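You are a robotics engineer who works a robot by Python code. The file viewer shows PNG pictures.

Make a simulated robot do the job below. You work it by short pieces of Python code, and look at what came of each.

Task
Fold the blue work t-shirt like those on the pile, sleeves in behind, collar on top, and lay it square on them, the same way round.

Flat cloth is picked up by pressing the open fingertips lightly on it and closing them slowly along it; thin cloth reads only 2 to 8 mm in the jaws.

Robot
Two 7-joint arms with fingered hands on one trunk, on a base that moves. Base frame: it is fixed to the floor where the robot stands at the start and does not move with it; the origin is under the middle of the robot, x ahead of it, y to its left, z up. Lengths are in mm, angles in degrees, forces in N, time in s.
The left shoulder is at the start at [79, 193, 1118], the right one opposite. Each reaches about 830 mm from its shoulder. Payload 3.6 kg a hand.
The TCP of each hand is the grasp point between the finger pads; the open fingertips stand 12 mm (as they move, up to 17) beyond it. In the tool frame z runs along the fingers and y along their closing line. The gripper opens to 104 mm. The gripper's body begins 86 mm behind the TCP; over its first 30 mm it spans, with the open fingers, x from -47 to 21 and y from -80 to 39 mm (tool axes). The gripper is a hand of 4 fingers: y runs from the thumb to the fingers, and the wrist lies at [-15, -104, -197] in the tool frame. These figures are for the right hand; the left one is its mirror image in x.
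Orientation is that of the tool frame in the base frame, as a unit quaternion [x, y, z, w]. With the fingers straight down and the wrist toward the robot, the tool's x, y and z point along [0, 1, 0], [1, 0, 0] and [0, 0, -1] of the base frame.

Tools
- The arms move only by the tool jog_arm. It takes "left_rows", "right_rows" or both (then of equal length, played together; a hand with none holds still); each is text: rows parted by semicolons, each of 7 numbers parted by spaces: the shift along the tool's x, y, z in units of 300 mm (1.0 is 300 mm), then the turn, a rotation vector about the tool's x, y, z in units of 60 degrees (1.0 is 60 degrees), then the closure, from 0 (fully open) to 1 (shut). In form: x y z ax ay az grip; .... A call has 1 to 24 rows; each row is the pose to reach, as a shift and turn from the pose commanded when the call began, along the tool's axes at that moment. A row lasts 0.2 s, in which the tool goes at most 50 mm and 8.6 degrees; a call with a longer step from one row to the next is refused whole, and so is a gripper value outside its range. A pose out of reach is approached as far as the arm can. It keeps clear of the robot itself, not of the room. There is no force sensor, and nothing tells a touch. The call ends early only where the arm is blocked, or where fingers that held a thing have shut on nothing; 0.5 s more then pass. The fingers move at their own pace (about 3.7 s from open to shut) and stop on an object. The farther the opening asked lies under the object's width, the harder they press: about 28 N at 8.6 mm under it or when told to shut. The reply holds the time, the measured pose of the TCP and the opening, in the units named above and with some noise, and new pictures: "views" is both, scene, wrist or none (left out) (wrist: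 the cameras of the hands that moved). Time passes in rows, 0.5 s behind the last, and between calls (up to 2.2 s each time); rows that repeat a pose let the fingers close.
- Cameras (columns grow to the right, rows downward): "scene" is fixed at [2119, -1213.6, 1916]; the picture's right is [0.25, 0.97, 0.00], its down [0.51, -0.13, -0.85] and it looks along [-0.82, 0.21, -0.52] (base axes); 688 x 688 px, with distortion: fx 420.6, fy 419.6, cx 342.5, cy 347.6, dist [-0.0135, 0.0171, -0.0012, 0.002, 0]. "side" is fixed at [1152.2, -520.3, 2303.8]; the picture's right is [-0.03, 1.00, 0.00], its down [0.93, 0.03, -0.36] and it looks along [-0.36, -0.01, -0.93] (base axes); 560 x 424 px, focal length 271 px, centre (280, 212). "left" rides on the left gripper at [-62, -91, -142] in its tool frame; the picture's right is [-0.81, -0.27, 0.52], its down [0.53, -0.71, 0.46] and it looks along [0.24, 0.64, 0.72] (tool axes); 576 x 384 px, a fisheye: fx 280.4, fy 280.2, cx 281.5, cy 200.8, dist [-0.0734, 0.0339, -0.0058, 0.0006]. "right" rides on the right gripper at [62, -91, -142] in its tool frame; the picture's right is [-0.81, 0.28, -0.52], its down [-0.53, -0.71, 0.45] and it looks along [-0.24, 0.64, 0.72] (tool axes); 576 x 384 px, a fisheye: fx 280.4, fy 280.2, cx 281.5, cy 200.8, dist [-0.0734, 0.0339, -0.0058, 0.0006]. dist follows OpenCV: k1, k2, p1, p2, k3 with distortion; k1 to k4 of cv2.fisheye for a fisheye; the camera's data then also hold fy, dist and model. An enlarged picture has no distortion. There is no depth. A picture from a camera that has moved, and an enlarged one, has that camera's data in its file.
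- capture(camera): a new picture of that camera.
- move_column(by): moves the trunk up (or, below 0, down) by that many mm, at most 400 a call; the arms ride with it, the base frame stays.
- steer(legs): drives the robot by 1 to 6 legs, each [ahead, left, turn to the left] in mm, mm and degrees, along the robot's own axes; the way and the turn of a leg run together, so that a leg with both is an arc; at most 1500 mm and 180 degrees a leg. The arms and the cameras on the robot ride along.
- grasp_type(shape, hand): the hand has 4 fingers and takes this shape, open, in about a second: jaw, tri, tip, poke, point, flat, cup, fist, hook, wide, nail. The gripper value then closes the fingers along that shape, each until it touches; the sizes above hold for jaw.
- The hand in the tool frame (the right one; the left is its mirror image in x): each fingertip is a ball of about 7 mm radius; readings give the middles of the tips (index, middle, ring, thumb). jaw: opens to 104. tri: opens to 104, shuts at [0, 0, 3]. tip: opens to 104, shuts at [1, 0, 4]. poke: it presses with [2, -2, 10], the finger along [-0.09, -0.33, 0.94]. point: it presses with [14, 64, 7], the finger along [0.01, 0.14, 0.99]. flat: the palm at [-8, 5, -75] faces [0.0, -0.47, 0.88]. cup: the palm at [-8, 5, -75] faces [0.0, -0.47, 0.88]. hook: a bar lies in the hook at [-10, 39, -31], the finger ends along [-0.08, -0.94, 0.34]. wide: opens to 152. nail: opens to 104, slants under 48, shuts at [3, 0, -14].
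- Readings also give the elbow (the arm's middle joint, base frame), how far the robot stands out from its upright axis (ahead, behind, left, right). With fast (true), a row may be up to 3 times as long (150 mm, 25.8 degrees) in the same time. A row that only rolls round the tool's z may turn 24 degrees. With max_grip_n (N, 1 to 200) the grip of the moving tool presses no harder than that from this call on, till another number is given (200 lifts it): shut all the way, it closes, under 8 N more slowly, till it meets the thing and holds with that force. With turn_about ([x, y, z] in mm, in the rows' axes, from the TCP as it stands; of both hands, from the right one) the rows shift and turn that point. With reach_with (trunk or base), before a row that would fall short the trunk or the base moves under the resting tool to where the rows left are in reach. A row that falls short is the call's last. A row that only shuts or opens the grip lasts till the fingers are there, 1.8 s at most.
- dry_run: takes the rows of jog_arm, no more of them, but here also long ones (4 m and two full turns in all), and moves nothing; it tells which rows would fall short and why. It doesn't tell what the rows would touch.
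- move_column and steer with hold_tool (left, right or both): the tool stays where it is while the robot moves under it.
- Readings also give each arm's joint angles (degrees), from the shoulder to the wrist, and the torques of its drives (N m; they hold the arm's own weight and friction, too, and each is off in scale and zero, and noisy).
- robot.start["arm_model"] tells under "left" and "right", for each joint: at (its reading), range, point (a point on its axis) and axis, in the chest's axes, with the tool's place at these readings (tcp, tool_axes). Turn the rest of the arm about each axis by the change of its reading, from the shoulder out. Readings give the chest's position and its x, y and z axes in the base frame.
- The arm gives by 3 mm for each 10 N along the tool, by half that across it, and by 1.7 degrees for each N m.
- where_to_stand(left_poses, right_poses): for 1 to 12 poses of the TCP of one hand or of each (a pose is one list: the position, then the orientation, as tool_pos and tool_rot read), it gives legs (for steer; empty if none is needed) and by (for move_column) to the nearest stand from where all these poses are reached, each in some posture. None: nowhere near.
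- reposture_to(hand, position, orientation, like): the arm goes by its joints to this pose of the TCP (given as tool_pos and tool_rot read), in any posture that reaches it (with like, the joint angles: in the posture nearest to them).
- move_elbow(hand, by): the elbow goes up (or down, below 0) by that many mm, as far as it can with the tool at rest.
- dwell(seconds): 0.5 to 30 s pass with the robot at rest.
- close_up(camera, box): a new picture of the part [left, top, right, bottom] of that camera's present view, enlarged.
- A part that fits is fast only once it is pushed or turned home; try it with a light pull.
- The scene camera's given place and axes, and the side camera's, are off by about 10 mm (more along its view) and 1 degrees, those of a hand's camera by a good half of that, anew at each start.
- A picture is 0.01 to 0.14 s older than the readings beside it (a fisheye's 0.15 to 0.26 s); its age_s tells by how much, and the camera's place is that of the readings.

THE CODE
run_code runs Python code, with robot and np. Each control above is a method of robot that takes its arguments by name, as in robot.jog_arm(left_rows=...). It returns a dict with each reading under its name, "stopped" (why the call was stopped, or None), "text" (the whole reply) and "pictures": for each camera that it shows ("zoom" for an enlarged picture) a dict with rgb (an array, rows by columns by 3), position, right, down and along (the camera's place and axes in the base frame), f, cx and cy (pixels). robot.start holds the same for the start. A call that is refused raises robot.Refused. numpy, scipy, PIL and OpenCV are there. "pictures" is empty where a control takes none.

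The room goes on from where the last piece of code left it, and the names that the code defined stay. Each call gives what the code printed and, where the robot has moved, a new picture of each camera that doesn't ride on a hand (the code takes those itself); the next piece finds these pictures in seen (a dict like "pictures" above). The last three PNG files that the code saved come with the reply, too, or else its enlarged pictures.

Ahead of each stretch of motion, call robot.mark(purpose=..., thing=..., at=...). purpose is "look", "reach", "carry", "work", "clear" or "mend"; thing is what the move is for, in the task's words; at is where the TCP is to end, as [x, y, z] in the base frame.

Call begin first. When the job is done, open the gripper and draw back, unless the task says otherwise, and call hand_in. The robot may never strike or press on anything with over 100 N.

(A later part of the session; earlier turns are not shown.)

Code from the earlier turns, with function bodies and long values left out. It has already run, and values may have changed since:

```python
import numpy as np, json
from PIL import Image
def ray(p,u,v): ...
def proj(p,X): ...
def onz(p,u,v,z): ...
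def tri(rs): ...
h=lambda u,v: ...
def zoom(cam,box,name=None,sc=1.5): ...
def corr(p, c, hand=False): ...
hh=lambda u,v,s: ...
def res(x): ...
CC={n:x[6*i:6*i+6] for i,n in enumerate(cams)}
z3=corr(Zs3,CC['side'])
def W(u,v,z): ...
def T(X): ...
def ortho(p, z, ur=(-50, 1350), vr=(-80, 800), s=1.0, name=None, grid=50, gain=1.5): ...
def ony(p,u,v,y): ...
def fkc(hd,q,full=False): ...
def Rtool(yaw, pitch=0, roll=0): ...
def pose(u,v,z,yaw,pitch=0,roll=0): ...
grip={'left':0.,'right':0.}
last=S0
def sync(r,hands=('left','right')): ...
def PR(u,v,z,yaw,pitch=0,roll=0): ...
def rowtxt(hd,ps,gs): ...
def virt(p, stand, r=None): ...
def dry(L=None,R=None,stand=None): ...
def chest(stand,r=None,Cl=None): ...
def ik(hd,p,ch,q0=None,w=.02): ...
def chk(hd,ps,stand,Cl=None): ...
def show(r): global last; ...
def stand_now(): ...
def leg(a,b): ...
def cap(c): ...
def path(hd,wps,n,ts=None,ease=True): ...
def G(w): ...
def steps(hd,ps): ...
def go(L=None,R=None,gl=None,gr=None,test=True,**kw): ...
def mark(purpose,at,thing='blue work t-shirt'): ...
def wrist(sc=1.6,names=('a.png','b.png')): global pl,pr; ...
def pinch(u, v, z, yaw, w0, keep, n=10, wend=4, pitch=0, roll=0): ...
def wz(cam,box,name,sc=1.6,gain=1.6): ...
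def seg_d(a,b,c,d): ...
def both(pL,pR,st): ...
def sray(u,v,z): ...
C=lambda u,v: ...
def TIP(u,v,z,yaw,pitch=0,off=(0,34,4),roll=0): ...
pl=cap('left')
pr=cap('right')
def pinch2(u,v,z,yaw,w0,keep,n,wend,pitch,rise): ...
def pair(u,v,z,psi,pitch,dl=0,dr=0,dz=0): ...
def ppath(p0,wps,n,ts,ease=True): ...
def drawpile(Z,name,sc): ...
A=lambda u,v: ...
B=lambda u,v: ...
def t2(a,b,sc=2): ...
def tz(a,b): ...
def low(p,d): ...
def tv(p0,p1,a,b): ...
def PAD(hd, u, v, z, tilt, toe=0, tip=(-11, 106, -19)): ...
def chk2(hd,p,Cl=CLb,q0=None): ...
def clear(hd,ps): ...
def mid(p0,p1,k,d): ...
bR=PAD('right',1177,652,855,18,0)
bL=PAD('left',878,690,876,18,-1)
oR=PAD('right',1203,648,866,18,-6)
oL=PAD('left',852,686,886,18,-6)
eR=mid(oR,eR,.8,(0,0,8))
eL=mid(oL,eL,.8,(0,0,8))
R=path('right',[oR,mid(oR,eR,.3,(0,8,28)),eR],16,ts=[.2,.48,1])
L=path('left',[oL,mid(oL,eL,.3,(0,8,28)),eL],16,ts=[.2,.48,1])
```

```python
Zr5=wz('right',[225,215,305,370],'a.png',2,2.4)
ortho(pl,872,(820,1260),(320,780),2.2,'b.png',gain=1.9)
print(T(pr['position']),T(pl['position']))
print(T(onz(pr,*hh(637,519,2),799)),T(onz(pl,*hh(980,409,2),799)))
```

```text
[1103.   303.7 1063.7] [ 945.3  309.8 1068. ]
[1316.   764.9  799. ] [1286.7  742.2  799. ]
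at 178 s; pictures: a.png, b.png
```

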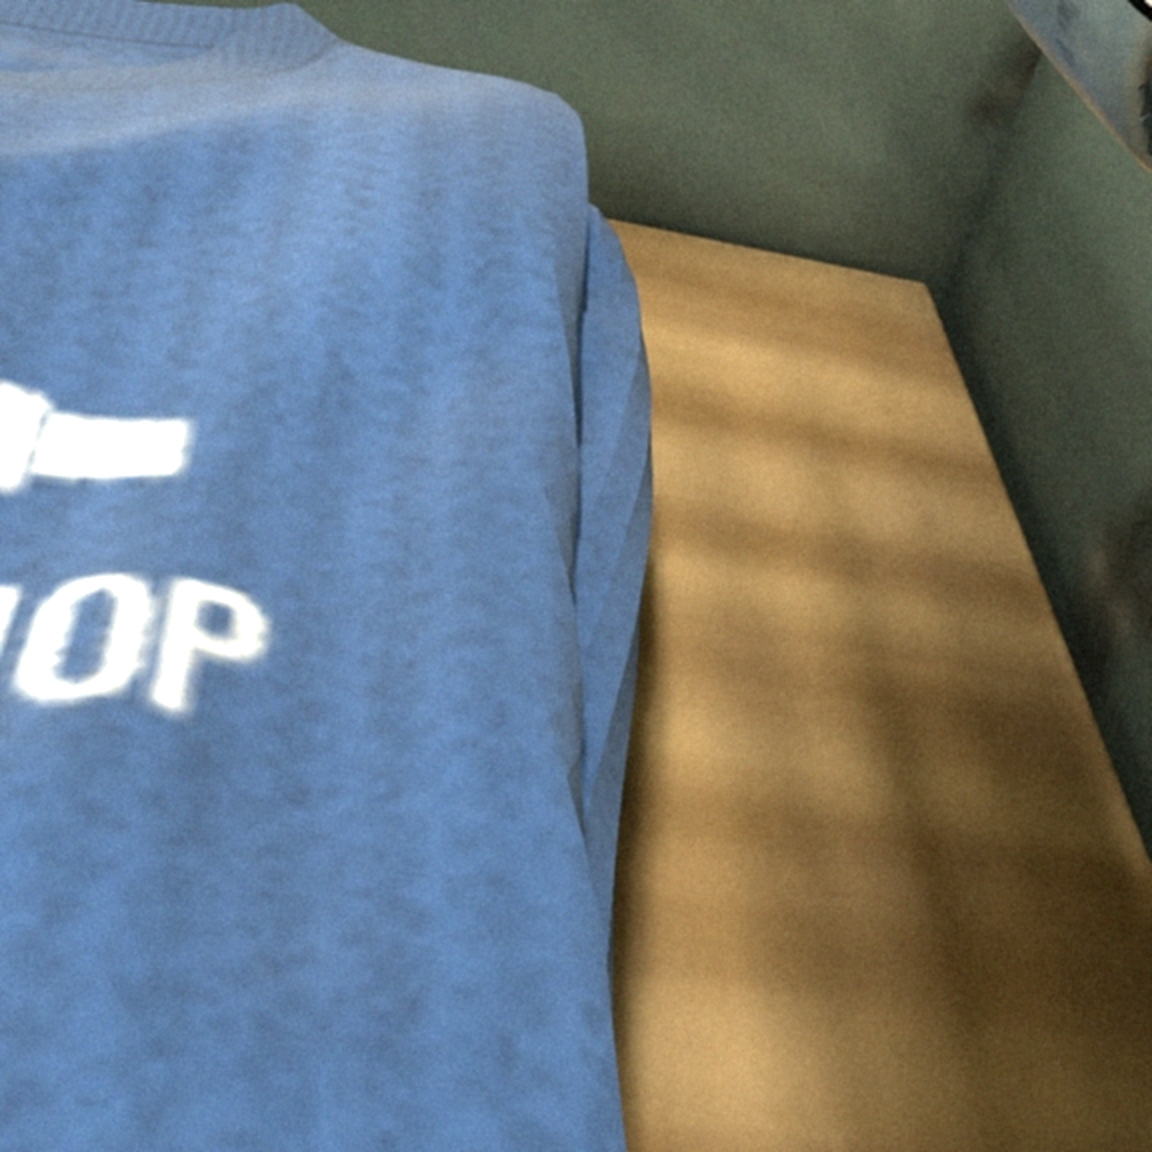

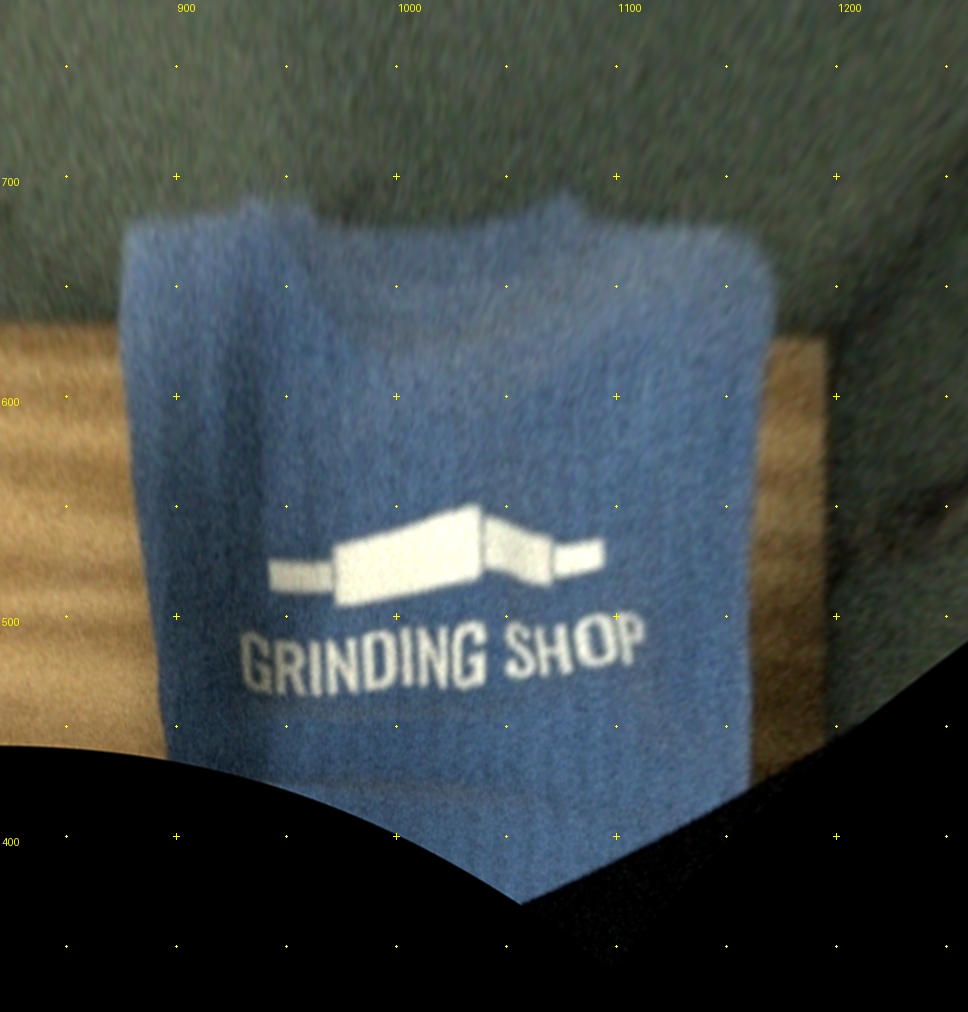

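```python
mark('clear',(1083,106,976))
r=robot.steer(legs=[[-350,0,0]]);sync(r)
for hd in('left','right'):
    r=robot.grasp_type(shape='jaw',hand=hd);grip[hd]=0.
sync(r);show(r)
Zs=wz('side',[480,295,560,410],'a.png',2,1.5)
im=Image.fromarray(np.clip(z3['rgb']*1.5,0,255).astype(np.uint8));im.resize((im.width*2,im.height*2),Image.LANCZOS).save('b.png')
Zr6=wz('right',[190,170,330,300],'c.png',2,2.2)
```

```text
t 183.1 stopped None stand [ 739.5 -433.8] 79.9 chest [ 748.7 -387.9 1197.1] pitch 26.5 [-420.0, 116.0] [660.0, 260.0, 330.0, 450.0]
  left [845.6 119.  979.3] off [0. 0. 0.] 0.0deg w 101.0 q [ 71.  19. -64. 116. -17. -90.  85.] elb [ 525. -105.  981.]
     tips [[842.5, 169.0, 1010.2], [826.1, 170.4, 1003.1], [810.5, 168.9, 1002.2], [857.2, 70.5, 946.2]] tq [11.68, -1.16, 5.58, 4.37, -0.91, 0.46, 0.02]
  right [1081.8  103.7  975.5] off [0. 0. 0.] 0.0deg w 97.5 q [ 40.  37.  -3. 114.  37. -50.  25.] elb [1141. -353.  952.]
     tips [[1087.8, 155.2, 1005.7], [1104.2, 155.2, 1000.2], [1122.0, 156.4, 1000.4], [1061.6, 61.3, 947.1]] tq [13.29, 5.67, 3.82, 5.04, -0.1, 1.19, -0.13]
at 183 s; pictures: scene, side, a.png, b.png, c.png
```

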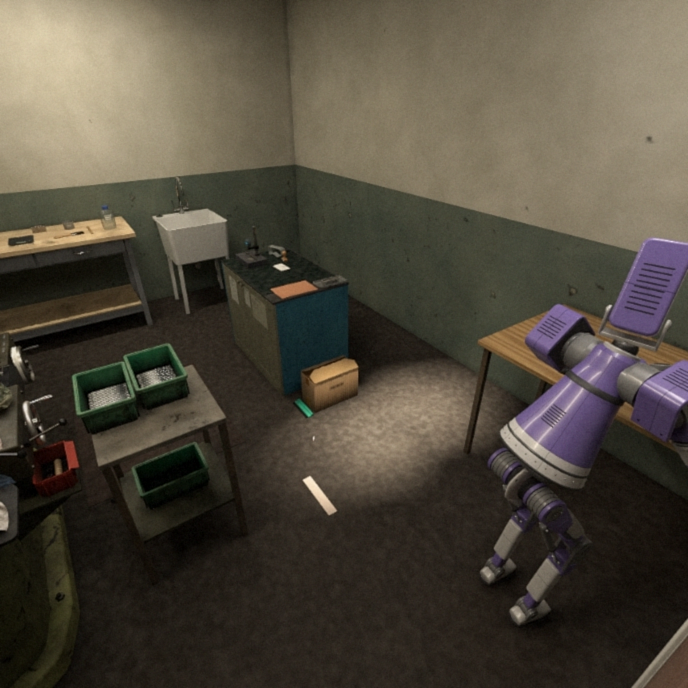

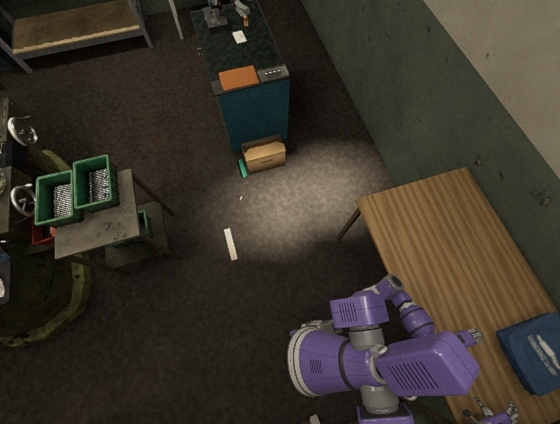

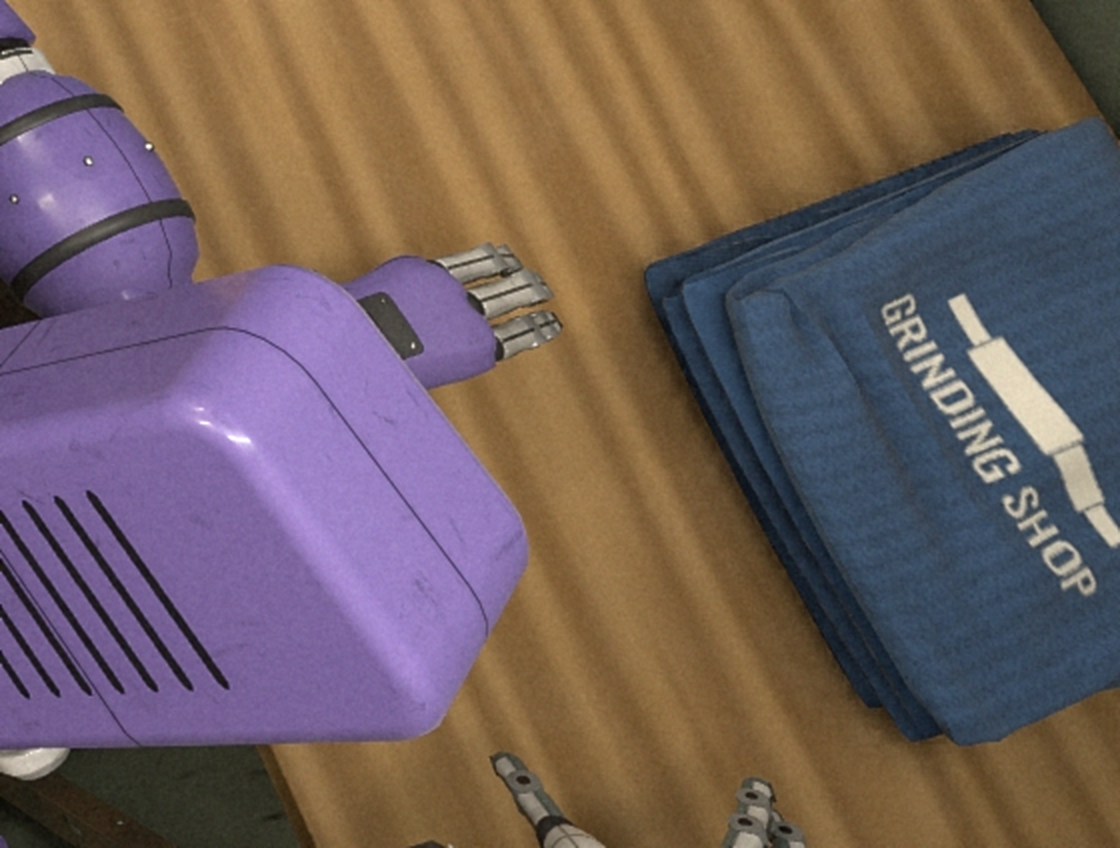

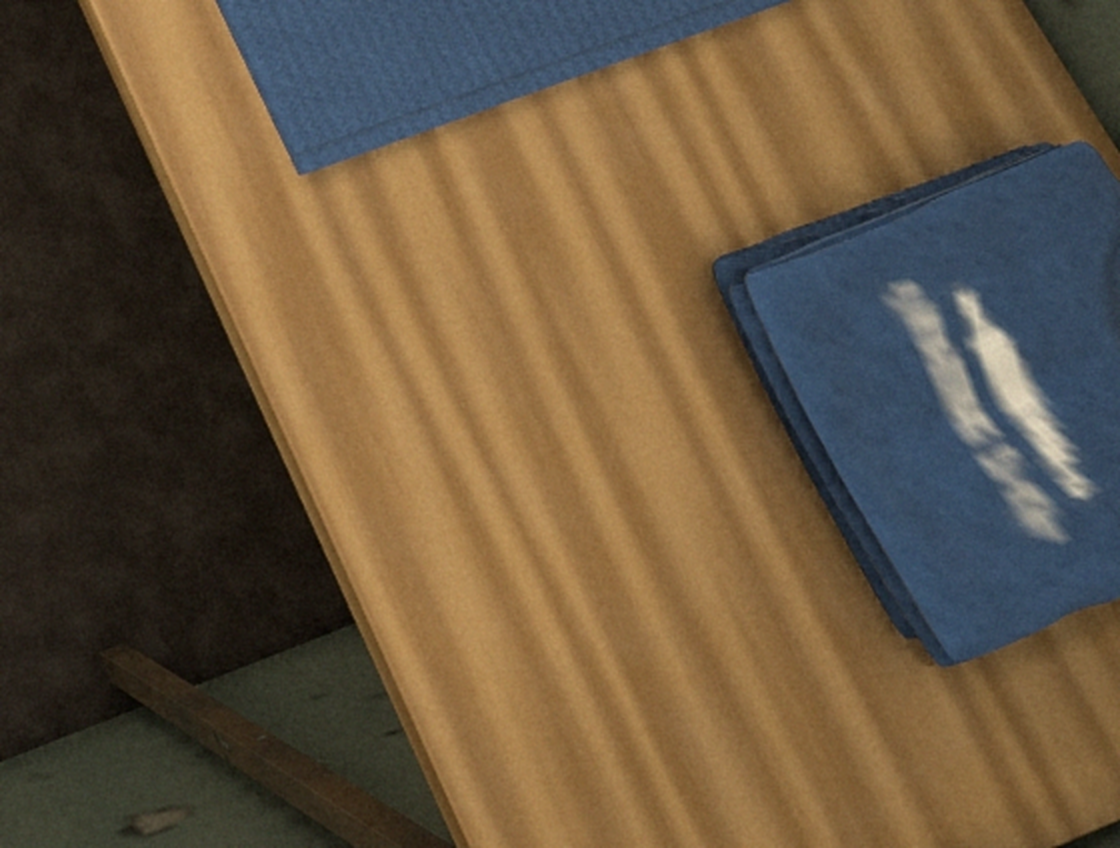

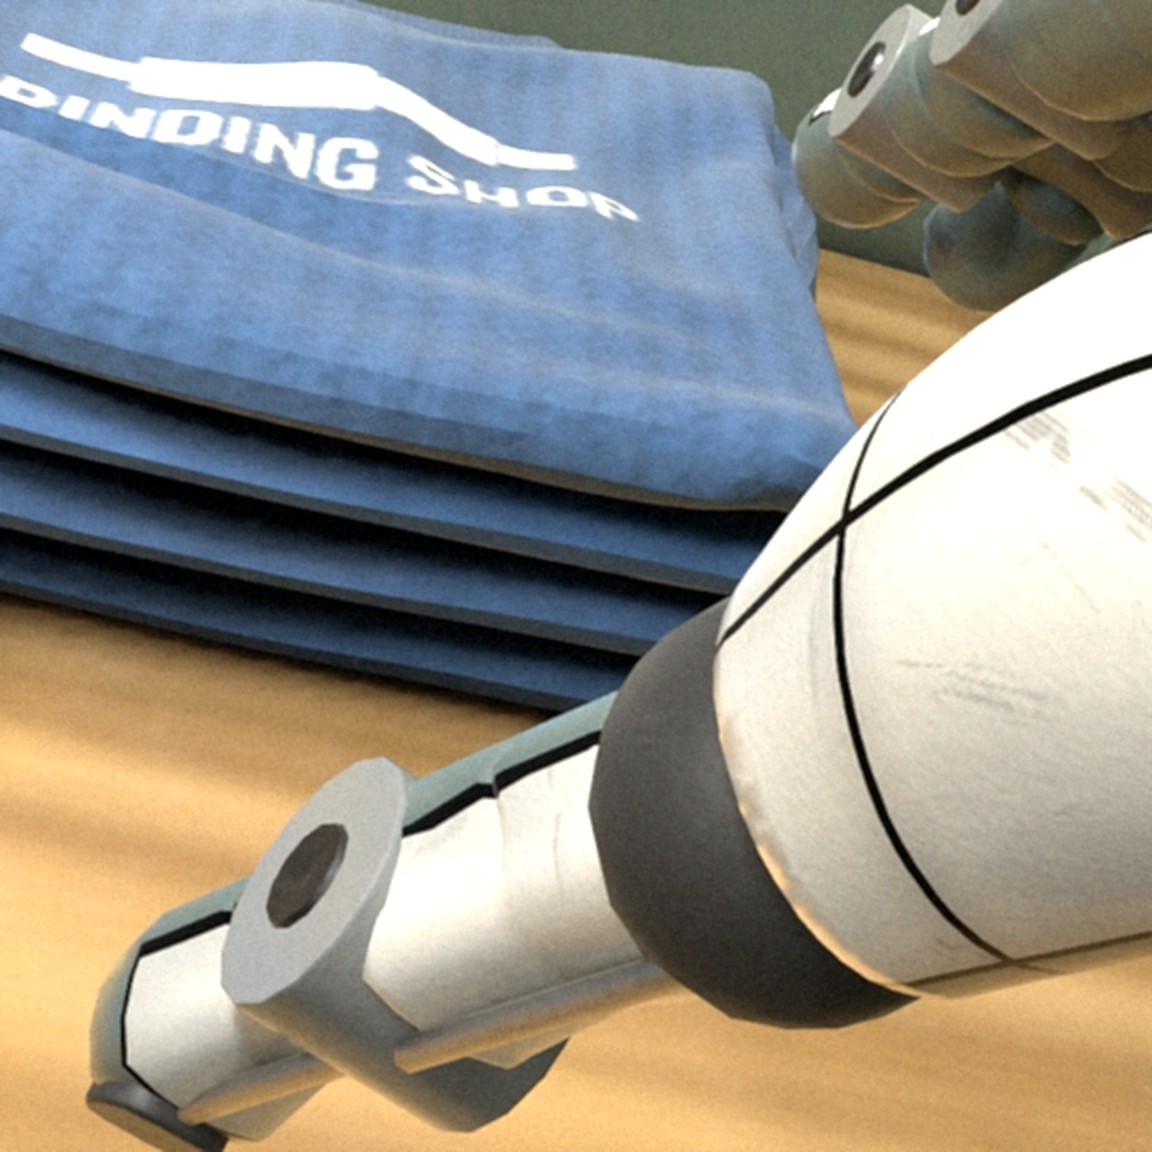

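```python
z3c=corr(z3,CC['side'])
a=ortho(z3c,810,(820,1260),(320,800),1.3,gain=1.6);b=ortho(Zs,810,(820,1260),(320,800),1.3,gain=1.6)
im=Image.new('RGB',(a.width*2,a.height));im.paste(a,(0,0));im.paste(b,(a.width,0));im.save('a.png')
Zl6=wz('left',[300,190,460,310],'b.png',1.6,2.0)
```

```text
at 183 s; pictures: a.png, b.png
```

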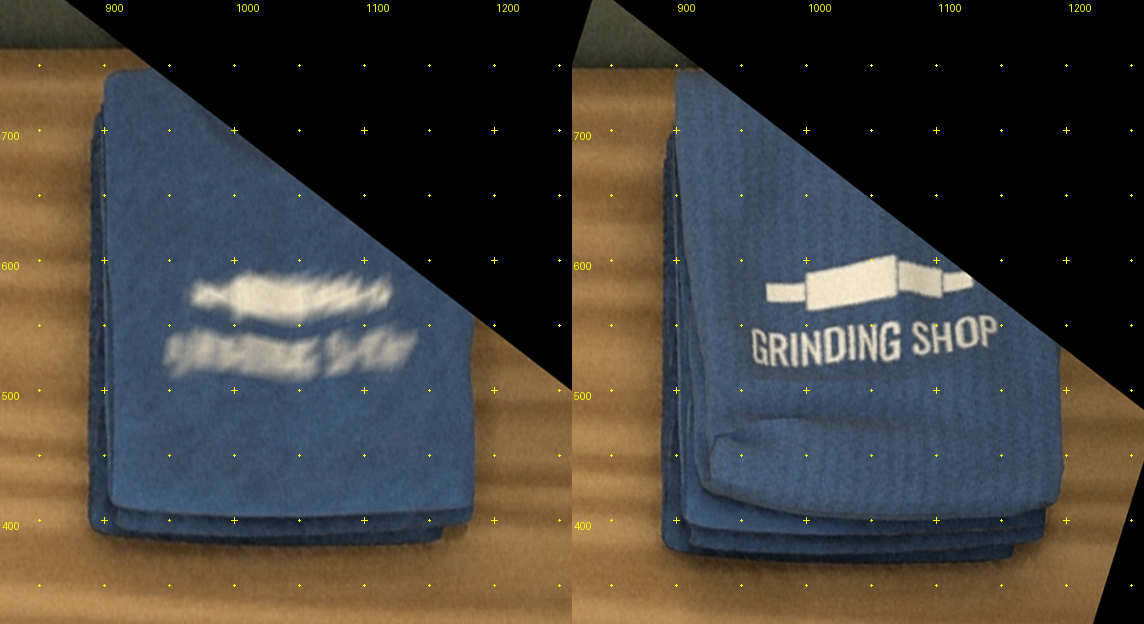

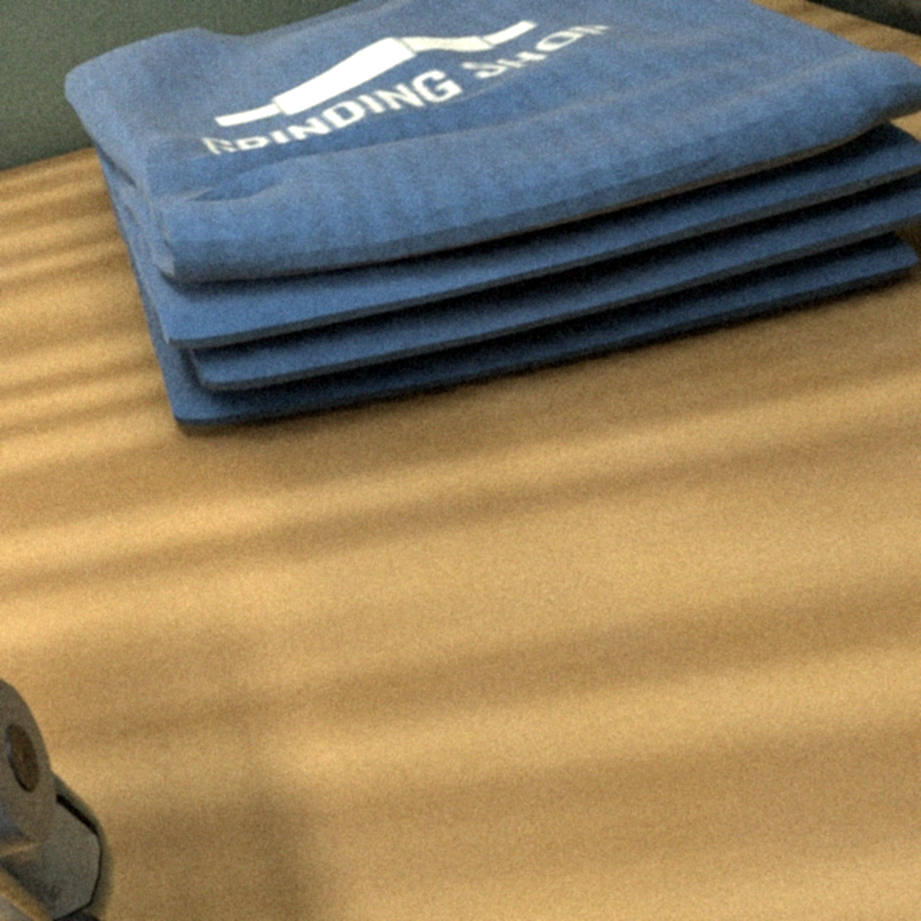

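Request:
hand_in()

```text
Handed in.
```

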